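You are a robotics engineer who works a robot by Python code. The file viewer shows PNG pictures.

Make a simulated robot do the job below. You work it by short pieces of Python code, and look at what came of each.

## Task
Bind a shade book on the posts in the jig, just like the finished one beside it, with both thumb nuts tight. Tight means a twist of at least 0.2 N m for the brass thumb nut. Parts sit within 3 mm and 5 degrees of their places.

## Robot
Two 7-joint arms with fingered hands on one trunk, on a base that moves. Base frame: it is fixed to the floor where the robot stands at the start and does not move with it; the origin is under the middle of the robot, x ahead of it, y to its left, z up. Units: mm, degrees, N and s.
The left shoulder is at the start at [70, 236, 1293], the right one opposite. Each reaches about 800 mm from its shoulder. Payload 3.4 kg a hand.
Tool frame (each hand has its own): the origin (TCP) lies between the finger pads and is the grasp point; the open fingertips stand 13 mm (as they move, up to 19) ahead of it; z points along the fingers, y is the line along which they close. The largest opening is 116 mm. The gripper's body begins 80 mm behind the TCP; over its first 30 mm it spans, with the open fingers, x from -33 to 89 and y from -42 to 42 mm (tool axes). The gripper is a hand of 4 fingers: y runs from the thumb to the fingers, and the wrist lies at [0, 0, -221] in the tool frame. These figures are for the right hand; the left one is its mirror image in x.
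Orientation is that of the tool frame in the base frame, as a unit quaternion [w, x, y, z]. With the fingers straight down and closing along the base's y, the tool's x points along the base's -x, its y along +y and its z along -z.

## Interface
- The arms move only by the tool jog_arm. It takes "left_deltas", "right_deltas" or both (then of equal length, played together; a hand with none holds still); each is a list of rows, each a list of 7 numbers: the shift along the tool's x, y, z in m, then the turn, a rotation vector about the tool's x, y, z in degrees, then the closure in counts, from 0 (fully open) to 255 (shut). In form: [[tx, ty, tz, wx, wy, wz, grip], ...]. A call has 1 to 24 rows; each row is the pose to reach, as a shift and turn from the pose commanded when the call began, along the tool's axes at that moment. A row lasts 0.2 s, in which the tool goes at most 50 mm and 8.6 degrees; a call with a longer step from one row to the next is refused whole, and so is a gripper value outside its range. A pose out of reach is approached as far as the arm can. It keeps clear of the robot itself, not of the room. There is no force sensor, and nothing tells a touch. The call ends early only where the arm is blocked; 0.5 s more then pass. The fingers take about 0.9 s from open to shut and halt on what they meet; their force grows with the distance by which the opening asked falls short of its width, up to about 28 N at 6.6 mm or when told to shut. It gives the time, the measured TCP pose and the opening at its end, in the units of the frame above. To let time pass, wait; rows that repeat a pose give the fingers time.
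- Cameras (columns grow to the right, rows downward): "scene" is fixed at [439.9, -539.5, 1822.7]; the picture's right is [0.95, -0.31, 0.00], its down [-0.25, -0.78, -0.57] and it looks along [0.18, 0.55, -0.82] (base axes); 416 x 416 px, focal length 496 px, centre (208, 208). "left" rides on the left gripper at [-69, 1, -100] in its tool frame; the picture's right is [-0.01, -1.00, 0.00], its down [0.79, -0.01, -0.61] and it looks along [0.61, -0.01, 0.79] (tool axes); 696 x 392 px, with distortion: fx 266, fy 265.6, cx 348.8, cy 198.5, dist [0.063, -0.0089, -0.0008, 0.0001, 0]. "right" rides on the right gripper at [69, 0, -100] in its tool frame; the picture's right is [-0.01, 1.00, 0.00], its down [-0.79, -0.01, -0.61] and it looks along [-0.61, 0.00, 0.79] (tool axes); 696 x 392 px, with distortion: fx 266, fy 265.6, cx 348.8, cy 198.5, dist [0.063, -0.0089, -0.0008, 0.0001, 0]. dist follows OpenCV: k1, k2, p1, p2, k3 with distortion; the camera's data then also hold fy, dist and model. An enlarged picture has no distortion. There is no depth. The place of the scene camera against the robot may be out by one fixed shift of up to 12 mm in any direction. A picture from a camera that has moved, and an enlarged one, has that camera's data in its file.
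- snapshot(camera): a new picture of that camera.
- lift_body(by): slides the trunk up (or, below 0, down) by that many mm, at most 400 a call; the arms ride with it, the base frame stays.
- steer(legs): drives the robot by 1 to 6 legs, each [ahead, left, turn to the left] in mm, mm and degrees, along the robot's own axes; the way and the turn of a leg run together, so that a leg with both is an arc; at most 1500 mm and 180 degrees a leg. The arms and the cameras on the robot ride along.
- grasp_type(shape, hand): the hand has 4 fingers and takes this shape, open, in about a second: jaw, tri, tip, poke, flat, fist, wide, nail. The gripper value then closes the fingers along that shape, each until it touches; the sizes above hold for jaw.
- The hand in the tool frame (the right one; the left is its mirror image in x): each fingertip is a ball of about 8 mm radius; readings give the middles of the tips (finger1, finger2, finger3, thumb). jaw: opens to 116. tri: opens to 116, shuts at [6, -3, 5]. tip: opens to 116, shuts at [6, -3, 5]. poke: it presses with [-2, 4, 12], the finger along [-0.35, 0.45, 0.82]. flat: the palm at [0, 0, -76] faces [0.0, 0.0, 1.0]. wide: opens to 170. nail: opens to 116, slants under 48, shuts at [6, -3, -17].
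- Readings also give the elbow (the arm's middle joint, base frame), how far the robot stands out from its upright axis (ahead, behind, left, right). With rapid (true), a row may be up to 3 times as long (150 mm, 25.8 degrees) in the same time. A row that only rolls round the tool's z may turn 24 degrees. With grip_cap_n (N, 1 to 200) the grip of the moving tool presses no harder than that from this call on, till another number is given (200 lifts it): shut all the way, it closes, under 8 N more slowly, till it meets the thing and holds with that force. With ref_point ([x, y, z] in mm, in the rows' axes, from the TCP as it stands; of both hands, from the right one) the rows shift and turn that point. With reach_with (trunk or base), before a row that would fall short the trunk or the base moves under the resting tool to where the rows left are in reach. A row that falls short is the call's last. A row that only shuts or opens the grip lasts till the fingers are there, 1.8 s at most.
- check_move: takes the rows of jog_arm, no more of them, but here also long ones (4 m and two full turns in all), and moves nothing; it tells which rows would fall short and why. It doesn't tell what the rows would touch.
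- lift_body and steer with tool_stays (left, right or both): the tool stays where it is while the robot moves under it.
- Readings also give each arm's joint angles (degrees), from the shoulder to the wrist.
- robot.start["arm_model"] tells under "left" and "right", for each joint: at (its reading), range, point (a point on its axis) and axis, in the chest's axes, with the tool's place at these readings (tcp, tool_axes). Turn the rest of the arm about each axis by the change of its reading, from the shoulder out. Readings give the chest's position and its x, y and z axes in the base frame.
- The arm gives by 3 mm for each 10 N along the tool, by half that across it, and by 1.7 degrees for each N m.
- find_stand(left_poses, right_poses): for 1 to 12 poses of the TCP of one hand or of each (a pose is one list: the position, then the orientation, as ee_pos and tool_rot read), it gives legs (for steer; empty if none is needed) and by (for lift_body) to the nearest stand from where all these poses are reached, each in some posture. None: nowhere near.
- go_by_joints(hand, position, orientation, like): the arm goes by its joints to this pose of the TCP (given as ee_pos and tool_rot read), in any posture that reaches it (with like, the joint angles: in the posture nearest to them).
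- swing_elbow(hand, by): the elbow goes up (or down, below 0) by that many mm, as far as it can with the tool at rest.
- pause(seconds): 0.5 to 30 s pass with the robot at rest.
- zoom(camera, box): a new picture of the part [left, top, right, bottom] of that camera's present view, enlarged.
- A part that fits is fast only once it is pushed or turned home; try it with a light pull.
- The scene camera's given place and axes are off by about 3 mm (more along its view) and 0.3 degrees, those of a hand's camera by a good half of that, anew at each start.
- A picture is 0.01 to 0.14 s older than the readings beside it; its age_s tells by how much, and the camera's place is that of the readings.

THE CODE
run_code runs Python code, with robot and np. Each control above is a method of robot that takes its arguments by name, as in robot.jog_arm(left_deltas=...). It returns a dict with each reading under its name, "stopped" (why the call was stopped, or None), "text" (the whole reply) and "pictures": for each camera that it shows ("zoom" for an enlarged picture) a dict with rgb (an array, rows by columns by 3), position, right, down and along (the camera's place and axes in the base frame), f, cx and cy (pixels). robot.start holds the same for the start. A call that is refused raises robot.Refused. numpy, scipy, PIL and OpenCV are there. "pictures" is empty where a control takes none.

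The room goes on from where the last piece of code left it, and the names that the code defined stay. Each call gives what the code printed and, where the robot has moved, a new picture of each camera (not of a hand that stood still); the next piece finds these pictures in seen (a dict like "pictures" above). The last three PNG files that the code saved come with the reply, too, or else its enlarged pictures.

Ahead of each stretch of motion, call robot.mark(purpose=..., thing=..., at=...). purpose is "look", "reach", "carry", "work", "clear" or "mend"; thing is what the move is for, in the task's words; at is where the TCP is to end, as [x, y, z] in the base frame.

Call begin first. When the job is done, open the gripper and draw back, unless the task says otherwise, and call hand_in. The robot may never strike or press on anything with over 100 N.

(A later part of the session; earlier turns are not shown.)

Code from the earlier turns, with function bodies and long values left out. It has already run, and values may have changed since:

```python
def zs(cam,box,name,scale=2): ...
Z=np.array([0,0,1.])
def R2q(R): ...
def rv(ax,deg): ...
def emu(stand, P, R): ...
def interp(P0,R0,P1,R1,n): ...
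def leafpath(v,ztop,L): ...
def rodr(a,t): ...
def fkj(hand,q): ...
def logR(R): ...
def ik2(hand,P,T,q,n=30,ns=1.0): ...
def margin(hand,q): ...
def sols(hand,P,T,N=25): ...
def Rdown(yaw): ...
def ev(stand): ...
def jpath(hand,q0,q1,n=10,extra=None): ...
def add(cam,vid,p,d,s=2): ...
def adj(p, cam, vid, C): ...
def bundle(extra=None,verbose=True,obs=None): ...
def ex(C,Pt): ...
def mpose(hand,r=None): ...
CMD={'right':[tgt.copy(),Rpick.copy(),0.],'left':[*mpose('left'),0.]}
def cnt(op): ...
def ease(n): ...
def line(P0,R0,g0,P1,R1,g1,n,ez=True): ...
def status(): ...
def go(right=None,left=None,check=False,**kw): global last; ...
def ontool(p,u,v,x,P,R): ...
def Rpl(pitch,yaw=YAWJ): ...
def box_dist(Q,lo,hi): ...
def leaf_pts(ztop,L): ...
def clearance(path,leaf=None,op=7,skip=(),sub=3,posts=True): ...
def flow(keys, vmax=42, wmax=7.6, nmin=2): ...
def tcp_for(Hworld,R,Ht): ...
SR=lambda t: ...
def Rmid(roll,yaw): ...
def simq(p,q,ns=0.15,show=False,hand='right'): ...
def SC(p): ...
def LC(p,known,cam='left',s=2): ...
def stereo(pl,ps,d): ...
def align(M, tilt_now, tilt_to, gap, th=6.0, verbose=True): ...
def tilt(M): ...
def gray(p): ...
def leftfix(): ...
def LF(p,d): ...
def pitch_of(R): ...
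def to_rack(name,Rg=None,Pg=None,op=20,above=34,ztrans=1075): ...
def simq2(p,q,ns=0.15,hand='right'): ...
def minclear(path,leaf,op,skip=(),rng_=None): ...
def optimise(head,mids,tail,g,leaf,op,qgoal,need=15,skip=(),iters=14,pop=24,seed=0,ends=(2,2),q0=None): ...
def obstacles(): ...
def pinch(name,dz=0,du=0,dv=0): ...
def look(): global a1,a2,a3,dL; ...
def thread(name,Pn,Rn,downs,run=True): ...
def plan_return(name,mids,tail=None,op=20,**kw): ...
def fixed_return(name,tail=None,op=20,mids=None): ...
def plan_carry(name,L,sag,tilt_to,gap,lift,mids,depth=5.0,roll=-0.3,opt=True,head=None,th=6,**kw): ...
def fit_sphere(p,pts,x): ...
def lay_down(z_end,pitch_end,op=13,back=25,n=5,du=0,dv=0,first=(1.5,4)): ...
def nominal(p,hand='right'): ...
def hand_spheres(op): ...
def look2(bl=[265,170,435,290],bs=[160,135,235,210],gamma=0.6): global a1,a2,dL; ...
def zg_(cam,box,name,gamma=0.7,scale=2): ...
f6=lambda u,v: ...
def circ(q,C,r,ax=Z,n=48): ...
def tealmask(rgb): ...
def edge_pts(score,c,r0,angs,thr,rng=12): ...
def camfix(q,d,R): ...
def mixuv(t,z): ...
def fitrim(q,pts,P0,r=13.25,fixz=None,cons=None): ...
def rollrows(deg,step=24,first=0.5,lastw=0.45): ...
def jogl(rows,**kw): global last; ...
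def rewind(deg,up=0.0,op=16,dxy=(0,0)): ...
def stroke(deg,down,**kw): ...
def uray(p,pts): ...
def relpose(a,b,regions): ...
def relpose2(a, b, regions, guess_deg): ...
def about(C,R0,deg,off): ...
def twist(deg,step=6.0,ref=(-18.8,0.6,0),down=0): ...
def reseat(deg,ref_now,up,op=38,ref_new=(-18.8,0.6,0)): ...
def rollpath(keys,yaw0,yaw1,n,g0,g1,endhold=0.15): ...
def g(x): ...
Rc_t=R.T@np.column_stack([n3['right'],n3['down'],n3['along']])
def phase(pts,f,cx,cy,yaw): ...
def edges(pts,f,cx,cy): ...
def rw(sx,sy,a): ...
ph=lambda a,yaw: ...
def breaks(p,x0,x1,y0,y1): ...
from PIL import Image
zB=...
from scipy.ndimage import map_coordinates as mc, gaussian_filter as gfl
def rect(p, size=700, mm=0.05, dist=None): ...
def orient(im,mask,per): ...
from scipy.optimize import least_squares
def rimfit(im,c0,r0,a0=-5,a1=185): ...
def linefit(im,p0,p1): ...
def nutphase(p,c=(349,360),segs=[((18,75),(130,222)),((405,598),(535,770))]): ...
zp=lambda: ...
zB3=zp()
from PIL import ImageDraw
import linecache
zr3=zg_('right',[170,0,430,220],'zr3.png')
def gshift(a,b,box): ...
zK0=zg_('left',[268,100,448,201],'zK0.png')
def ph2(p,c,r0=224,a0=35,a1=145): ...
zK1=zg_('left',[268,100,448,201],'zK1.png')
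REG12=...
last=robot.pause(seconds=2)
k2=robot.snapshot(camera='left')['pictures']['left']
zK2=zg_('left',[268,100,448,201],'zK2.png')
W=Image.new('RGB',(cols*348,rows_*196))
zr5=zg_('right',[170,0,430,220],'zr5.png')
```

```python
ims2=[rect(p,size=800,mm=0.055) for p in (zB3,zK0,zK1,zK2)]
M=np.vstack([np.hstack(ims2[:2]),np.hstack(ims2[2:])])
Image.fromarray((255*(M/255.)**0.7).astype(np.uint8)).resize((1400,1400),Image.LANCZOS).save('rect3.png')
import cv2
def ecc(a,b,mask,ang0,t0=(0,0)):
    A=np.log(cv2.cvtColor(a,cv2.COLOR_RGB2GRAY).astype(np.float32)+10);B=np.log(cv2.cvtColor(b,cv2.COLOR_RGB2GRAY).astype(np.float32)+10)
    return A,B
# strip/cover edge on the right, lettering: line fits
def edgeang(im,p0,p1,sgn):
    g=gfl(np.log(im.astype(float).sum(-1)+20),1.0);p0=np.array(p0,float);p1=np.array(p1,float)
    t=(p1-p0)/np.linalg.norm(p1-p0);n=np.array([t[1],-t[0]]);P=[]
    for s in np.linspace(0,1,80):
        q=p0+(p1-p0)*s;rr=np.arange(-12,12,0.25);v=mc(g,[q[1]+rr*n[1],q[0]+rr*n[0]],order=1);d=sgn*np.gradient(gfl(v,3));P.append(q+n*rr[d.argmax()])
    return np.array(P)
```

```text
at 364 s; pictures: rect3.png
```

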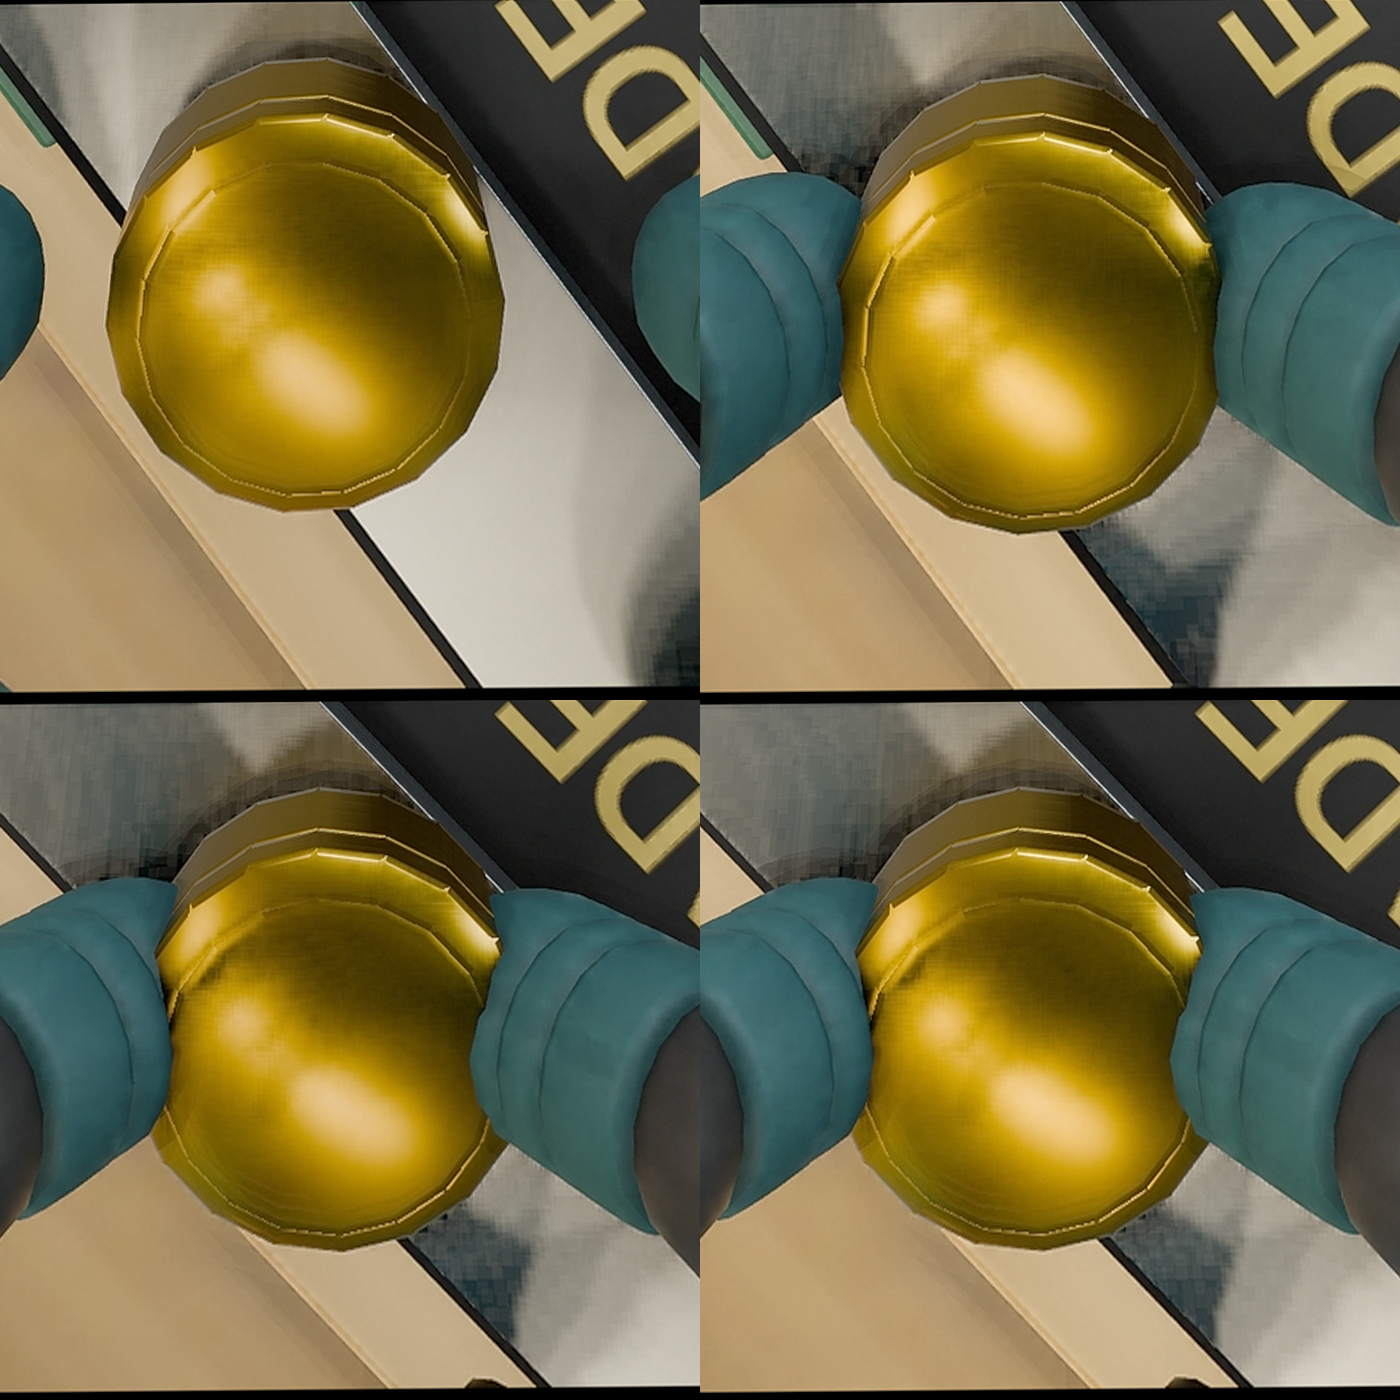

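```python
Pc,Rc,gc=CMD['left'];r=np.array([-18.7,0.4,0]);C=Pc+Rc@r
path=[]
for a in (6.0,13.0,15.0):
    R_=rv(Z,-a)@Rc;path.append((C-R_@r+(Rc@np.array([0.2,0,0])-0.5*Z)*a/15,R_,255))
robot.mark(purpose='work',thing='right thumb nut',at=[float(x) for x in path[-1][0]])
if go(left=path,check=True):
    go(left=path);print(last['left_fingertips'])
    k3=robot.snapshot(camera='left')['pictures']['left']
    zK3=zg_('left',[268,100,448,201],'zK3.png')
    try: x=relpose2(k2,k3,REG12,15)
    except Exception as e: print('fail')
    zr6=zg_('right',[170,0,430,220],'zr6.png')
    for nm,b in [('jig block',(235,285,290,380)),('jig block2',(140,5,200,60)),('sky',(240,30,290,190)),('cover',(400,20,432,150)),('nutA',(440,8,490,82))]:
        try: print(nm,gshift(zr5,zr6,b))
        except Exception as e: print(nm,'fail')
```

```text
every row is in reach
right uv [ 476.25  -63.05 1007.9 ] err [ 1.25 -1.05 -0.1 ] rot err [0.07, 0.36, 0.26] open 115.8 q [4.3, 16.5, -89.9, 124.4, -58.9, -81.6, 67.0]
left uv [678.43 -95.53 951.7 ] err [-1.39 -0.49 -0.8 ] rot err [0.14, -0.22, -0.01] open 17.1 q [85.3, 30.2, -105.3, 90.7, -94.9, 72.6, -158.6]
t 365.0 stopped None chest [191.1, 15.0, 1296.4]
[[-18.8, 14.7, 3.3], [18.9, -6.2, -3.8], [18.9, -9.7, 3.5], [-19.3, -14.0, 1.8]]
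zK3.png 1033.1 312.9 379.6
88 pts  shift [-10.91, 6.34, -0.82] rot [0.578, 0.331, -15.045] med res 0.28
zr6.png 484.5 433.1 350.2
jig block (array([ 0.16, -0.17], dtype=float32), 0.9975237950806551)
jig block2 (array([0.42, 0.1 ], dtype=float32), 0.9909561942993839)
sky (array([ 0.02, -1.35], dtype=float32), 0.9938046447585478)
cover (array([-0.05, -1.24], dtype=float32), 0.9952265274029144)
nutA (array([-0.01, -1.4 ], dtype=float32), 0.9866335203923378)
at 365 s; pictures: scene, left, zK3.png, zr6.png
```

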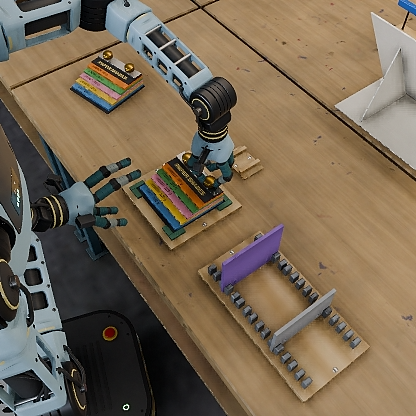

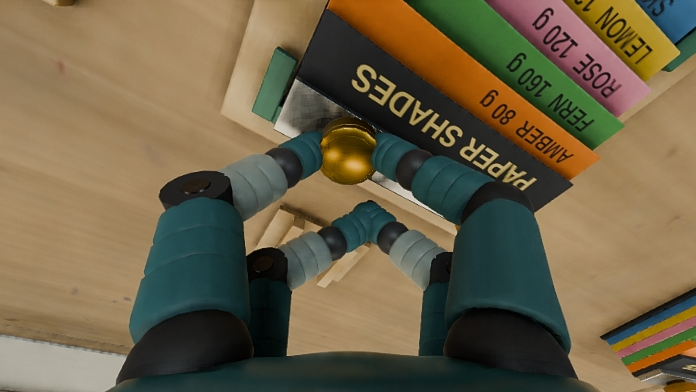

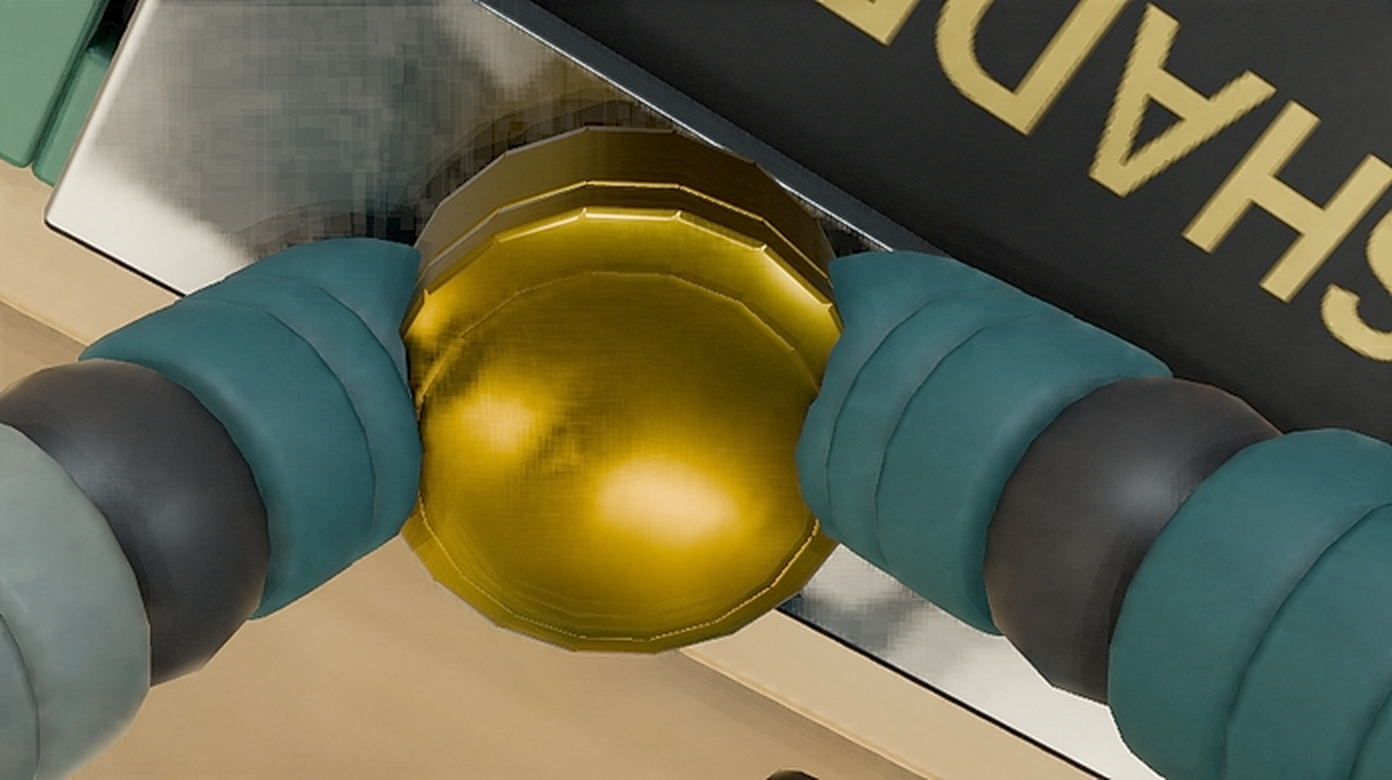

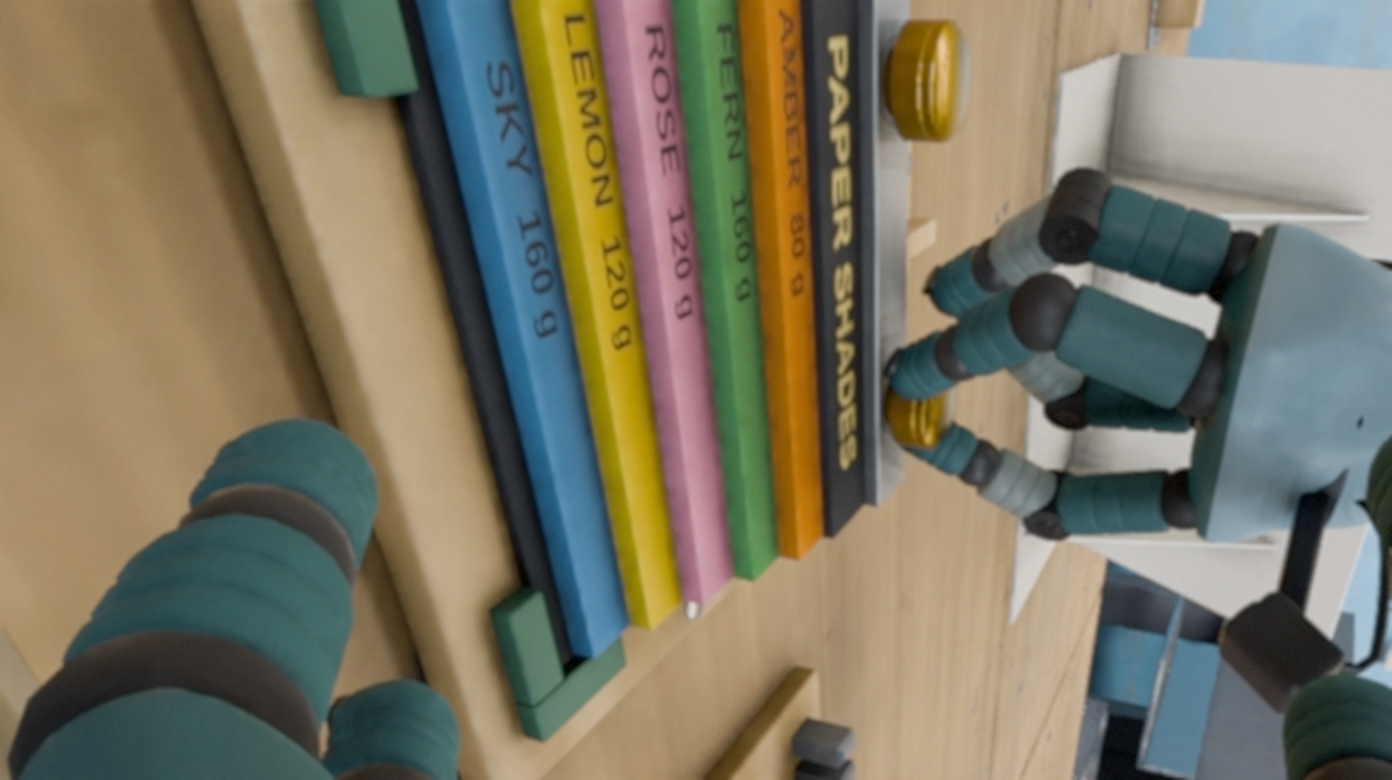

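```python
a,w=edges([(420,295),(497,238),(585,211),(679,213),(763,247),(829,305)],zB['f'],zB['cx'],zB['cy']);print('zK3',a,'phase',np.degrees(np.angle((w*np.exp(1j*np.radians(a*18))).sum()))/18)
robot.mark(purpose='work',thing='right thumb nut',at=[float(x) for x in CMD['left'][0]])
jogl([[0,0,0,0,0,0,cnt(40)]])
k4=robot.snapshot(camera='left')['pictures']['left']
zK4=zg_('left',[268,100,448,201],'zK4.png')
REG13=[([(345,60),(400,45),(540,150),(520,195),(440,130),(350,100)],936.6),([(0,100),(150,100),(110,290),(0,290)],882.5),([(240,40),(290,35),(295,70),(272,130),(225,115)],898),([(440,10),(640,10),(640,110),(590,170),(500,110)],920),([(0,335),(100,345),(100,385),(0,385)],890),([(600,330),(690,290),(690,380),(610,385)],905)]
try: x=relpose2(k3,k4,REG13,0)
except Exception as e: print('fail')
```

```text
zK3 [-127.7  -108.25  -89.25  -67.69  -48.66] phase -8.298639477945386
right uv [ 476.06  -62.99 1008.  ] err [ 1.06 -0.99  0.  ] rot err [0.07, 0.36, 0.26] open 115.8 q [4.3, 16.5, -89.9, 124.3, -58.8, -81.5, 67.0]
left uv [678.18 -95.66 952.5 ] err [-1.64 -0.62  0.  ] rot err [0.13, -0.1, -0.11] open 39.4 q [85.4, 30.2, -105.1, 90.5, -94.6, 72.7, -158.9]
t 366.7 stopped None chest [190.9, 13.7, 1295.9]
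[[-18.4, 27.8, 4.8], [18.3, 26.6, 4.6], [18.9, -26.8, 4.8], [-18.8, -28.7, 5.0]]
zK4.png 1033.1 312.9 379.6
100 pts  shift [-0.1, 0.22, 1.32] rot [0.028, 0.14, -0.048] med res 0.07
at 367 s; pictures: scene, left, zK4.png
```

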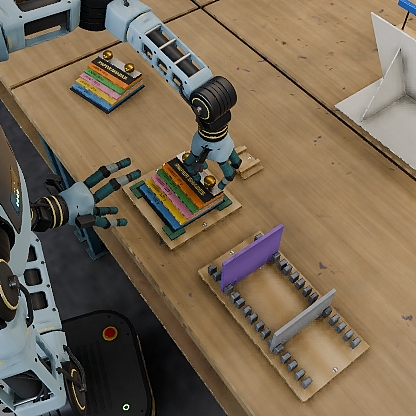

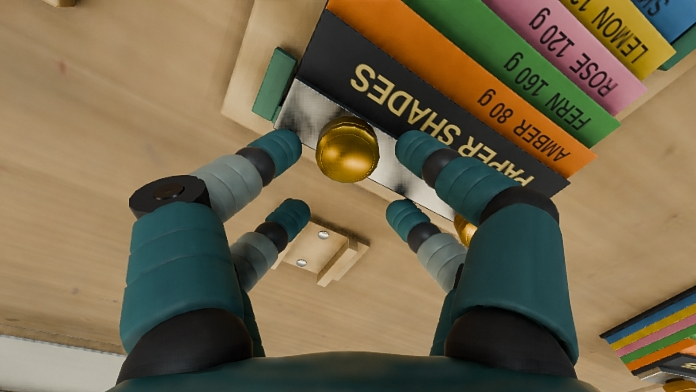

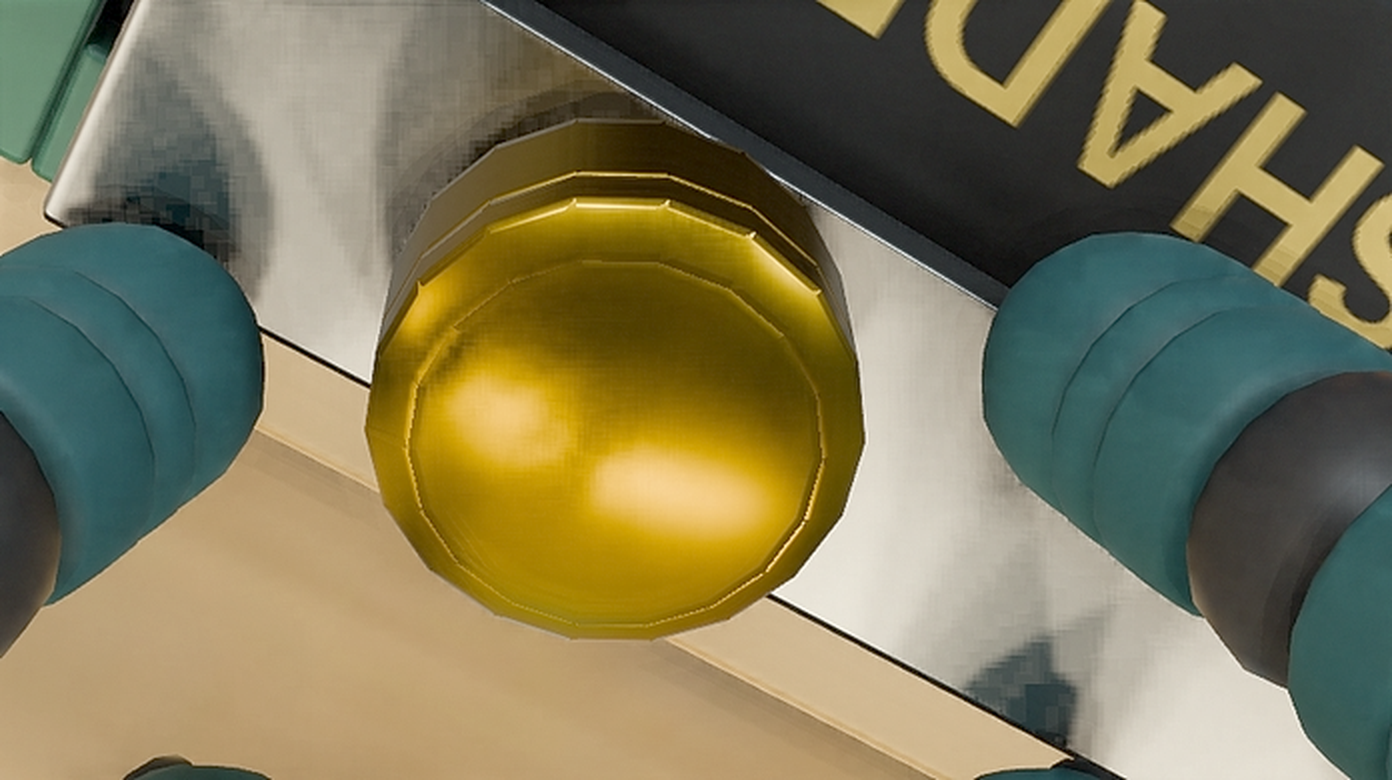

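```python
def rectw(p,size=400,mm=0.11):
    g=(np.arange(size)-size/2)*mm
    X,Y=np.meshgrid(g,g)
    Pw=np.stack([50.3+Y,-1.0-X,np.full_like(X,92.0)],-1)
    c=Pw@Rc_t
    K=np.array([[p['f'],0,p['cx']],[0,p.get('fy',p['f']),p['cy']],[0,0,1]])
    px=cv2.projectPoints(c.reshape(-1,1,3),np.zeros(3),np.zeros(3),K,np.array(p['dist']))[0].reshape(size,size,2).astype(np.float32)
    return cv2.remap(p['rgb'],px[...,0],px[...,1],cv2.INTER_CUBIC)
def circfit(im,c,r0,a0,a1):
    f=im.astype(float);sat=gfl((f[...,0]-f[...,2])/(f[...,0]+f[...,2]+10),1.0);pts=[]
    for a in np.radians(np.arange(a0,a1,2)):
        rr=np.arange(r0-22,r0+22,0.25);s=mc(sat,[c[1]+rr*np.sin(a),c[0]+rr*np.cos(a)],order=1);i=(-np.gradient(gfl(s,4))).argmax()
        pts.append((c[0]+rr[i]*np.cos(a),c[1]+rr[i]*np.sin(a)))
    pts=np.array(pts)
    s=least_squares(lambda x:np.hypot(*(pts-x[:2]).T)-x[2],[c[0],c[1],r0],loss='cauchy',f_scale=1);return s.x
names=['e0','d1','g2','h2','k4','b1','b3','b4','c0','d0','g0','g1','h0','k0','k3']
W=Image.new('RGB',(5*280,3*280))
for i,k in enumerate(names):
    im=rectw(globals()[k])
    x=circfit(im,(185,185),111,-5,185) if i<5 else circfit(im,(185,185),111,25,155)
    x=circfit(im,x[:2],111,-5,185) if i<5 else circfit(im,x[:2],111,25,155)
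    sc_=13.25/(x[2]*0.11)
    print(k,x,'depth',round(92*sc_,1),'x',round((50.3+(x[1]-200)*0.11)*sc_-69,1),'y',round(1+(-1-(x[0]-200)*0.11)*sc_,1))
    I=Image.fromarray((255*(im/255.)**0.7).astype(np.uint8)).resize((280,280),Image.LANCZOS);ImageDraw.Draw(I).text((5,5),k,fill=(255,0,0));W.paste(I,((i%5)*280,(i//5)*280))
W.save('cmp.png')
zr7=zg_('right',[335,80,425,135],'zr7.png')
```

```text
e0 [184.   171.48 113.93] depth 97.3 x -19.1 y 1.8
d1 [178.26 181.91 110.53] depth 100.3 x -16.4 y 2.5
g2 [175.23 183.34 112.21] depth 98.8 x -17.0 y 2.9
h2 [172.88 176.72 110.91] depth 99.9 x -17.2 y 3.2
k4 [188.09 193.44 110.38] depth 100.4 x -14.9 y 1.3
b1 [189.12 176.06 109.98] depth 100.8 x -16.8 y 1.2
b3 [184.65 179.67 112.43] depth 98.6 x -17.5 y 1.7
b4 [184.6  185.67 108.36] depth 102.3 x -14.8 y 1.8
c0 [183.74 183.74 111.49] depth 99.4 x -16.6 y 1.9
d0 [189.99 180.14 109.69] depth 101.0 x -16.2 y 1.1
g0 [177.38 184.84 109.63] depth 101.1 x -15.6 y 2.6
g1 [176.37 174.01 110.22] depth 100.5 x -17.2 y 2.7
h0 [185.31 173.22 109.53] depth 101.2 x -16.9 y 1.7
k0 [188.09 189.51 110.58] depth 100.2 x -15.5 y 1.3
k3 [192.13 202.63 109.26] depth 101.4 x -13.2 y 0.9
zr7.png 1913.8 125.8 842.7
at 367 s; pictures: cmp.png, zr7.png
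```

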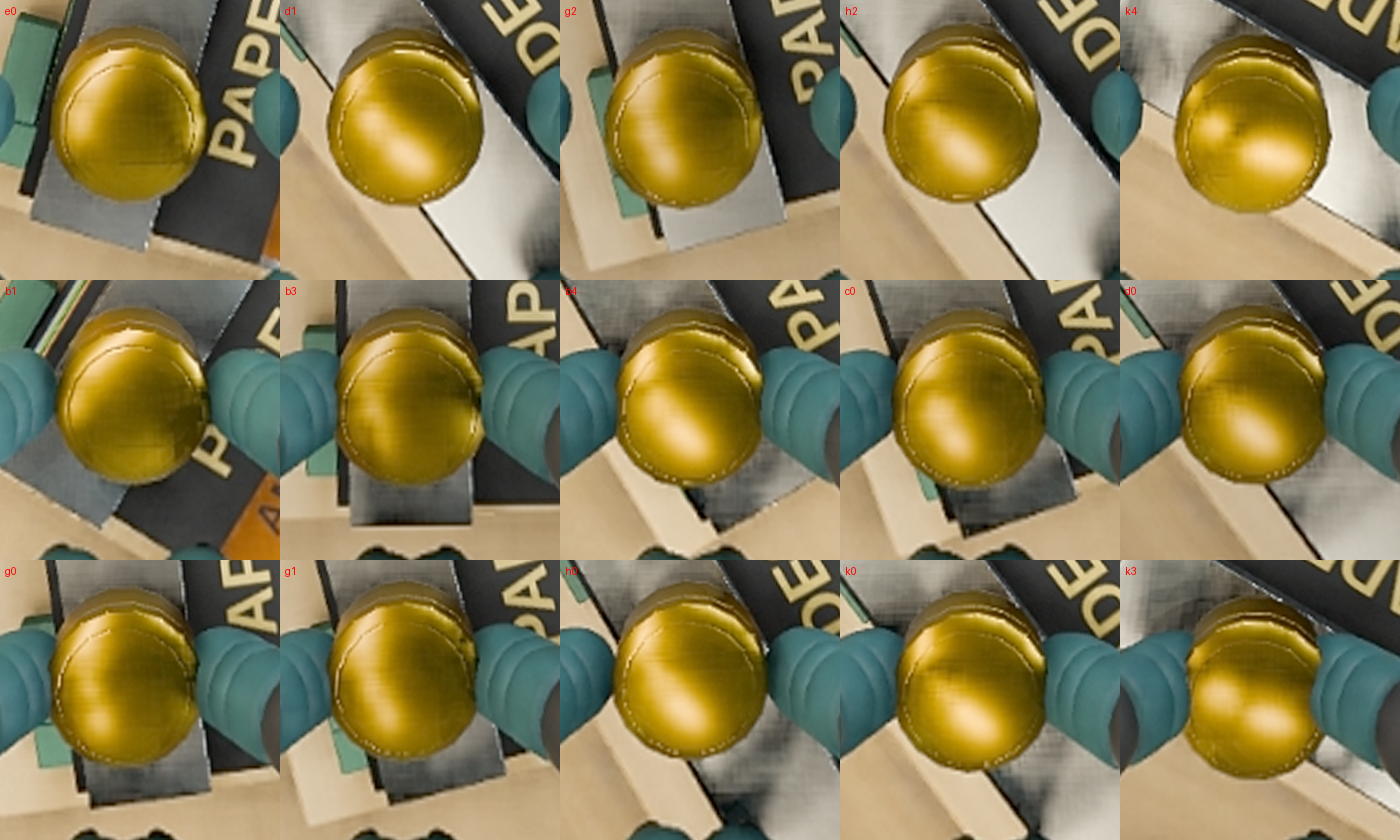

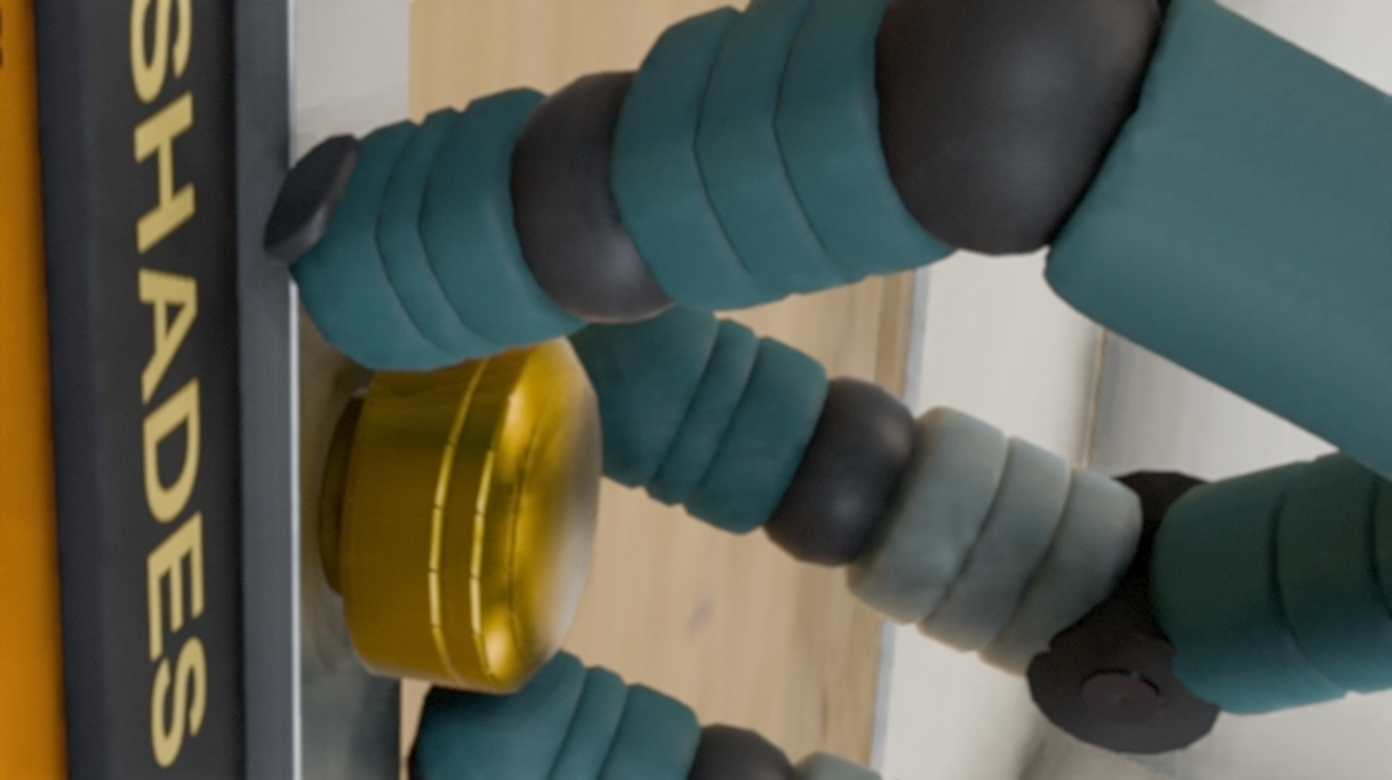

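```python
Pc,Rc,gc=CMD['left'];r0=np.array([-17.9,0.4,0]);r1=np.array([-18.6,0.8,0]);C=Pc+Rc@r0
deg=68;up=2.0;path=[]
for a in rollrows(deg,step=8.3,first=0.6,lastw=0.6):
    t=a/deg;R_=rv(Z,a)@Rc;path.append((C-R_@(r0+(r1-r0)*t)+Z*up*min(1,0.5+2*t),R_,cnt(40)))
robot.mark(purpose='work',thing='right thumb nut',at=[float(x) for x in path[-1][0]])
if go(left=path,check=True):
    go(left=path);print(last['left_fingertips'])
    m0=robot.snapshot(camera='left')['pictures']['left']
    zM0=zg_('left',[268,100,448,201],'zM0.png')
```

```text
every row is in reach
right uv [ 476.09  -62.89 1008.  ] err [ 1.09 -0.89  0.  ] rot err [0.07, 0.36, 0.26] open 115.8 q [4.3, 16.4, -89.8, 124.8, -58.7, -81.8, 66.4]
left uv [658.69 -86.12 955.1 ] err [-2.29  0.24  0.6 ] rot err [-0.06, 0.25, 0.08] open 39.6 q [85.8, 33.2, -105.0, 96.6, -95.6, 73.2, -87.6]
t 369.1 stopped None chest [190.0, 14.1, 1293.5]
[[-18.4, 27.8, 4.8], [19.3, 28.0, 4.6], [18.9, -26.8, 4.8], [-18.8, -28.7, 5.0]]
zM0.png 1033.1 312.9 379.6
at 369 s; pictures: scene, left, zM0.png
```

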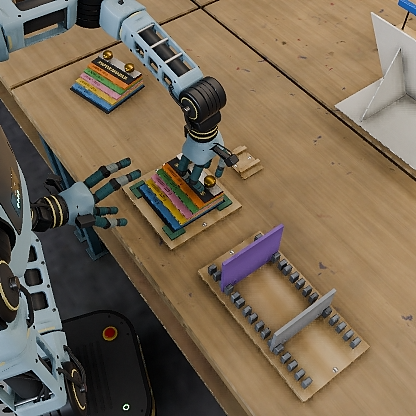

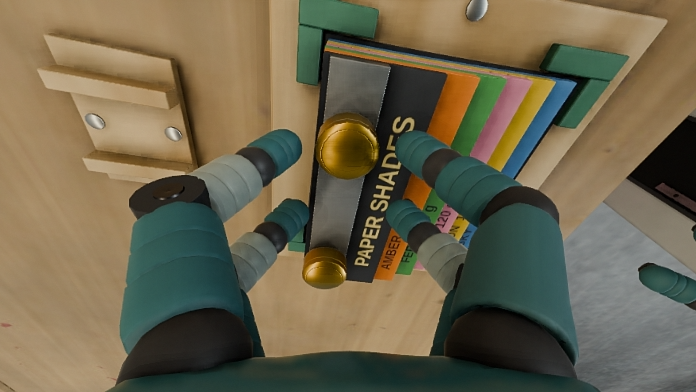

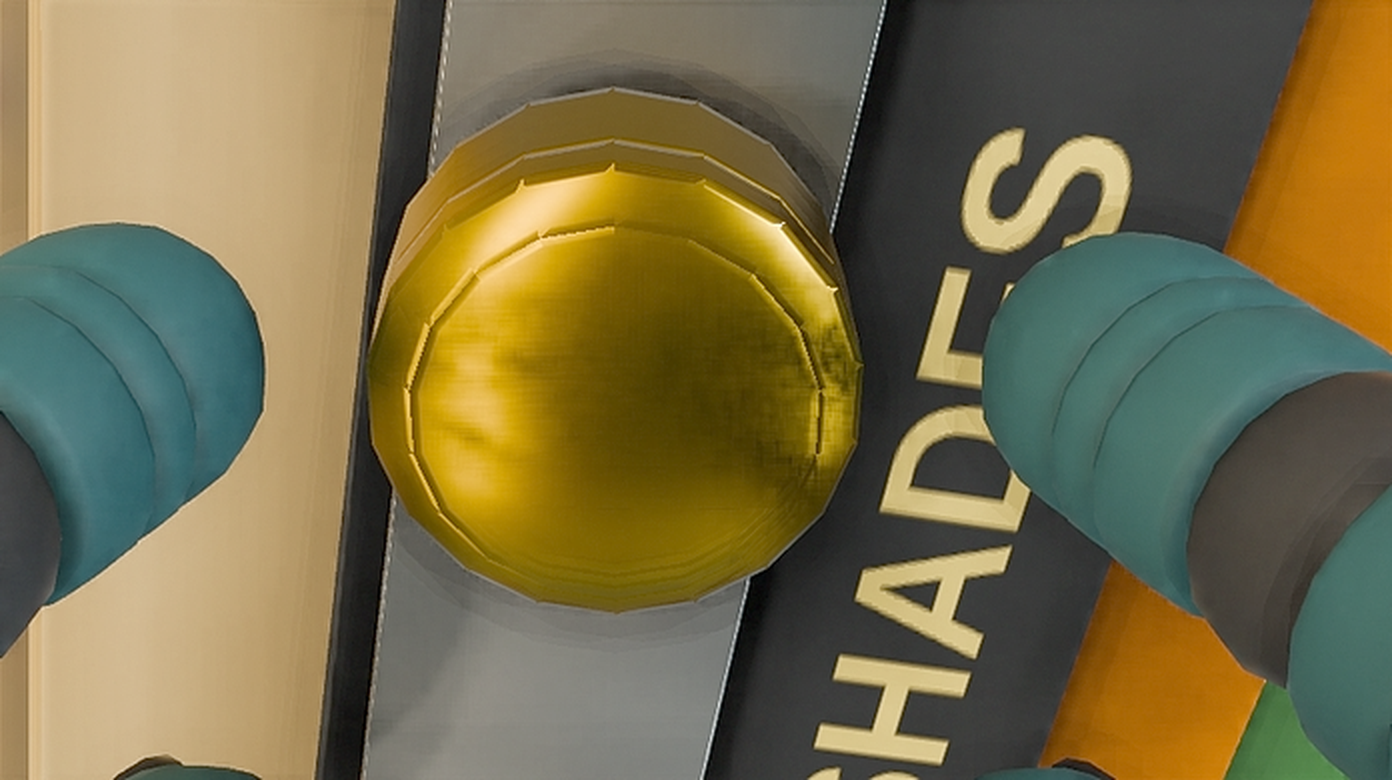

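```python
sx,sy=0.0,-0.0004
robot.mark(purpose='work',thing='right thumb nut',at=[float(x) for x in CMD['left'][0]-1.6*Z])
jogl([[sx,sy,0.0002,0,0,0,cnt(30)],[sx,sy,0.0002,0,0,0,255]]+[[sx,sy,0.0002+0.00018*k,0,0,0,255] for k in range(1,9)])
m1=robot.snapshot(camera='left')['pictures']['left']
zM1=zg_('left',[268,100,448,201],'zM1.png')
```

```text
right uv [ 476.28  -62.96 1008.  ] err [ 1.28 -0.96  0.  ] rot err [0.07, 0.36, 0.26] open 115.8 q [4.3, 16.4, -89.9, 124.8, -58.8, -81.9, 66.4]
left uv [658.79 -86.78 952.4 ] err [-1.8  -0.36 -0.46] rot err [0.1, 0.24, 0.08] open 14.0 q [85.5, 32.9, -105.2, 96.3, -95.9, 73.0, -87.6]
t 371.9 stopped None chest [192.0, 15.7, 1294.1]
[[-19.0, 15.3, 3.5], [18.4, 3.1, 2.6], [18.1, -4.1, 3.2], [-19.1, -16.4, 3.5]]
zM1.png 1033.1 312.9 379.6
at 372 s; pictures: scene, left, zM1.png
```

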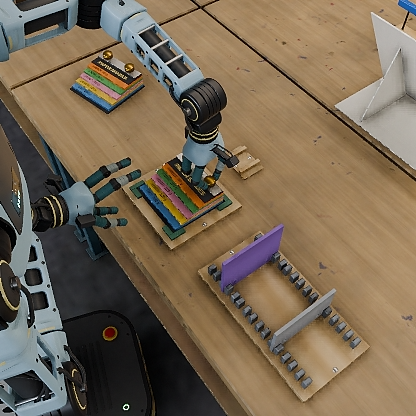

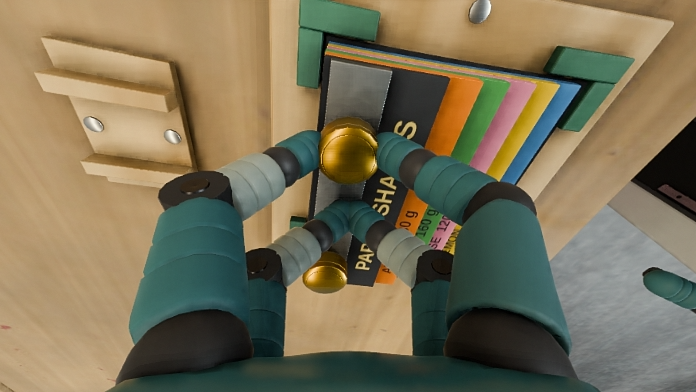

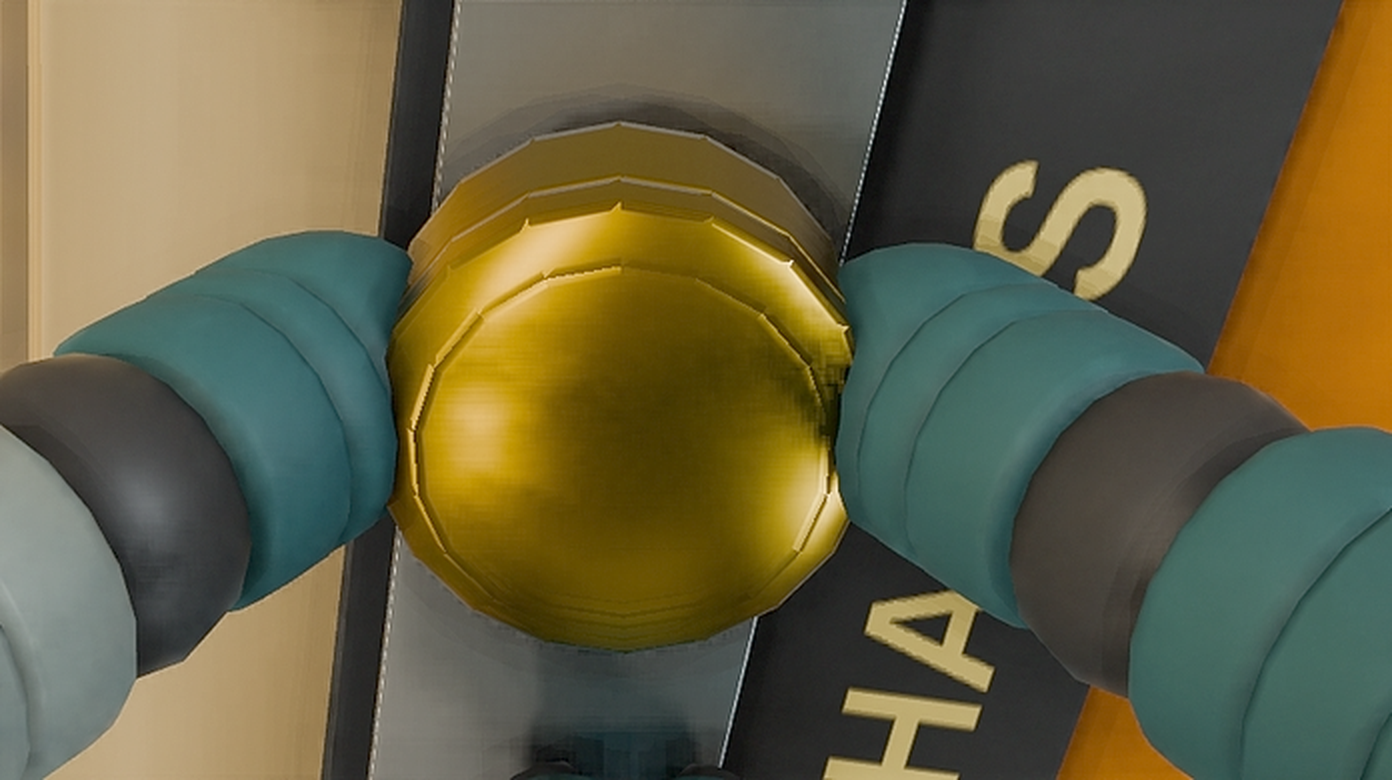

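```python
def brisk(angs,r=(-18.6,0.6,0),shift=(0,0,0)):
    Pc,Rc,gc=CMD['left'];r=np.array(r,float);C=Pc+Rc@r;path=[]
    for a in angs:
        R_=rv(Z,-a)@Rc;path.append((C-R_@r+Rc@np.array(shift,float)*a/angs[-1],R_,255))
    robot.mark(purpose='work',thing='right thumb nut',at=[float(x) for x in path[-1][0]])
    go(left=path);print(last['left_fingertips'])
REG14=[([(0,10),(270,10),(260,120),(130,180),(0,180)],895),([(0,200),(110,200),(100,380),(0,380)],882.5),([(290,5),(660,5),(640,130),(560,135),(560,75),(330,35),(315,90),(290,90)],900),([(400,80),(560,85),(530,160),(440,150)],920),([(335,60),(440,75),(430,135),(380,120),(330,110)],938)]
brisk((6.5,14.5,17),shift=(0.5,0,0))
m2=robot.snapshot(camera='left')['pictures']['left']
zM2=zg_('left',[268,100,448,201],'zM2.png')
def rp(a,b,regs,deg):
    good=[]
    for g_ in regs:
        try:
            import io,contextlib
            with contextlib.redirect_stdout(io.StringIO()): relpose2(a,b,[g_],deg)
            good.append(g_)
        except Exception as e: pass
    return relpose2(a,b,good,deg)
x=rp(m0,m1,REG14,0);x=rp(m1,m2,REG14,17)
```

```text
right uv [ 474.06  -62.32 1007.4 ] err [-0.94 -0.32 -0.6 ] rot err [0.16, 0.23, 0.24] open 115.8 q [4.3, 16.4, -89.8, 124.8, -58.7, -81.8, 66.4]
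left uv [663.78 -86.02 954.  ] err [-2.22 -0.32  1.14] rot err [0.44, -0.27, -0.1] open 13.9 q [85.8, 32.4, -105.3, 95.1, -95.6, 73.3, -105.5]
t 373.2 stopped None chest [190.1, 16.2, 1292.9]
[[-19.0, 15.3, 3.5], [19.1, 6.3, 6.7], [19.8, 2.9, -1.3], [-19.6, -12.3, 2.0]]
zM2.png 1033.1 312.9 379.6
37 pts  shift [0.55, -0.78, -2.96] rot [0.105, -0.073, -0.075] med res 0.14
38 pts  shift [-18.44, -3.44, 2.91] rot [-0.366, -0.714, -17.299] med res 1.03
at 373 s; pictures: scene, left, zM2.png
```

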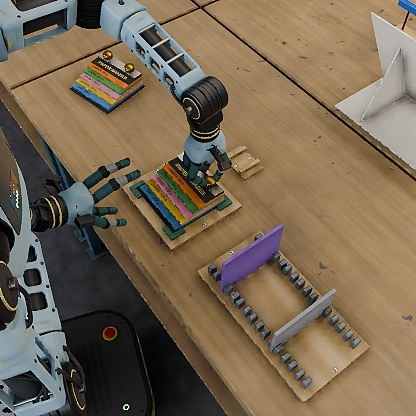

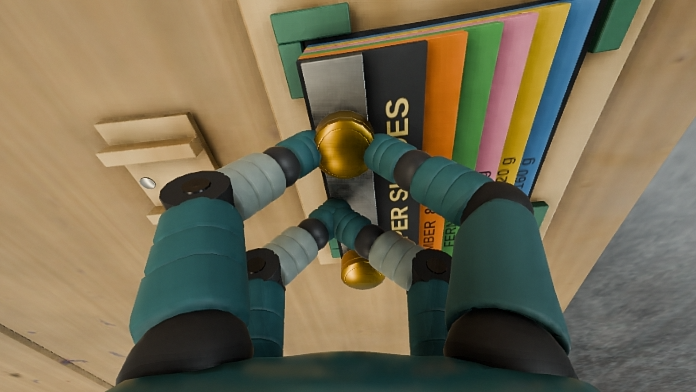

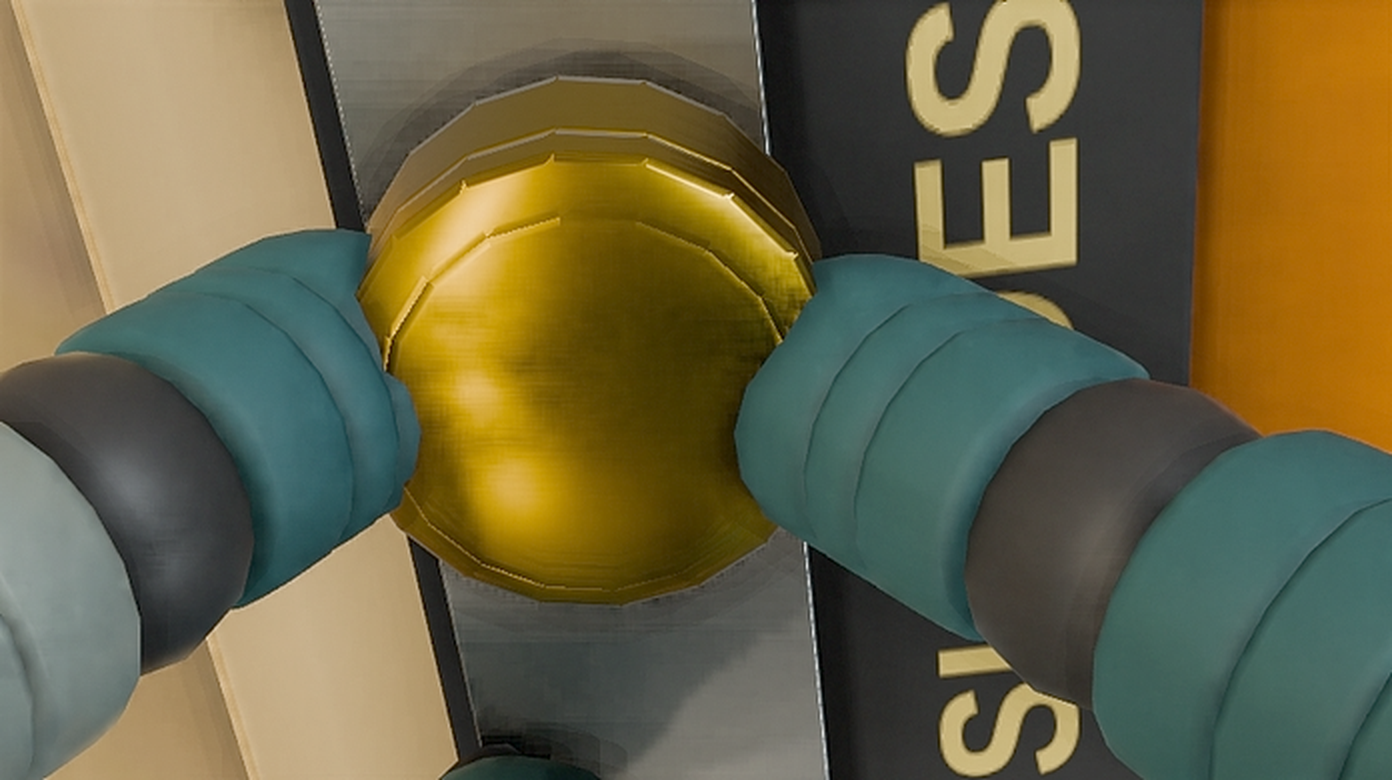

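```python
zr8=zg_('right',[170,0,430,220],'zr8.png')
zr9=zg_('right',[320,70,430,140],'zr9.png')
zs8=zs('scene',[120,140,250,255],'zs8.png')
print(last['text'])
```

```text
zr8.png 484.5 433.1 350.2
zr9.png 1508.1 201.0 718.3
zs8.png (416, 416, 3) {'f': 1587.8, 'cx': 281.6, 'cy': 241.6}
t: 373.2
left_ee_pos: [657.0, 127.9, 954.0]
left_tool_rot: [-0.002, 0.641, 0.768, 0.004]
left_opening: 13.9
left_shape: tri
left_fingertips: [[-19.0, 15.3, 3.5], [19.1, 6.3, 6.7], [19.8, 2.9, -1.3], [-19.6, -12.3, 2.0]]
left_joint angles: [85.8, 32.4, -105.3, 95.1, -95.6, 73.3, -105.5]
left_elbow: [501.9, 369.1, 1268.2]
right_ee_pos: [469.5, 90.5, 1007.4]
right_tool_rot: [0.325, 0.486, 0.673, 0.453]
right_opening: 115.8
right_shape: jaw
right_fingertips: [[18.9, 66.4, 3.5], [-19.2, 66.0, 5.7], [-19.6, -65.9, 5.4], [19.0, -66.4, 5.1]]
right_joint angles: [4.3, 16.4, -89.8, 124.8, -58.7, -81.8, 66.4]
right_elbow: [277.0, -270.2, 1024.7]
left joints allow a turn about the tool's z of: [60.0, -280.0]
trunk travel left (down, up): [-800.0, 140.0]
robot x, y, heading: [192.3, 12.1, -0.0]
stands out: [528.0, 263.0, 430.0, 344.0]
chest position: [190.1, 16.2, 1292.9]
chest axes: [[1.0, -0.0021, -0.0008], [0.0021, 1.0, -0.0004], [0.0008, 0.0004, 1.0]]
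at 375 s; pictures: zr8.png, zr9.png, zs8.png
```

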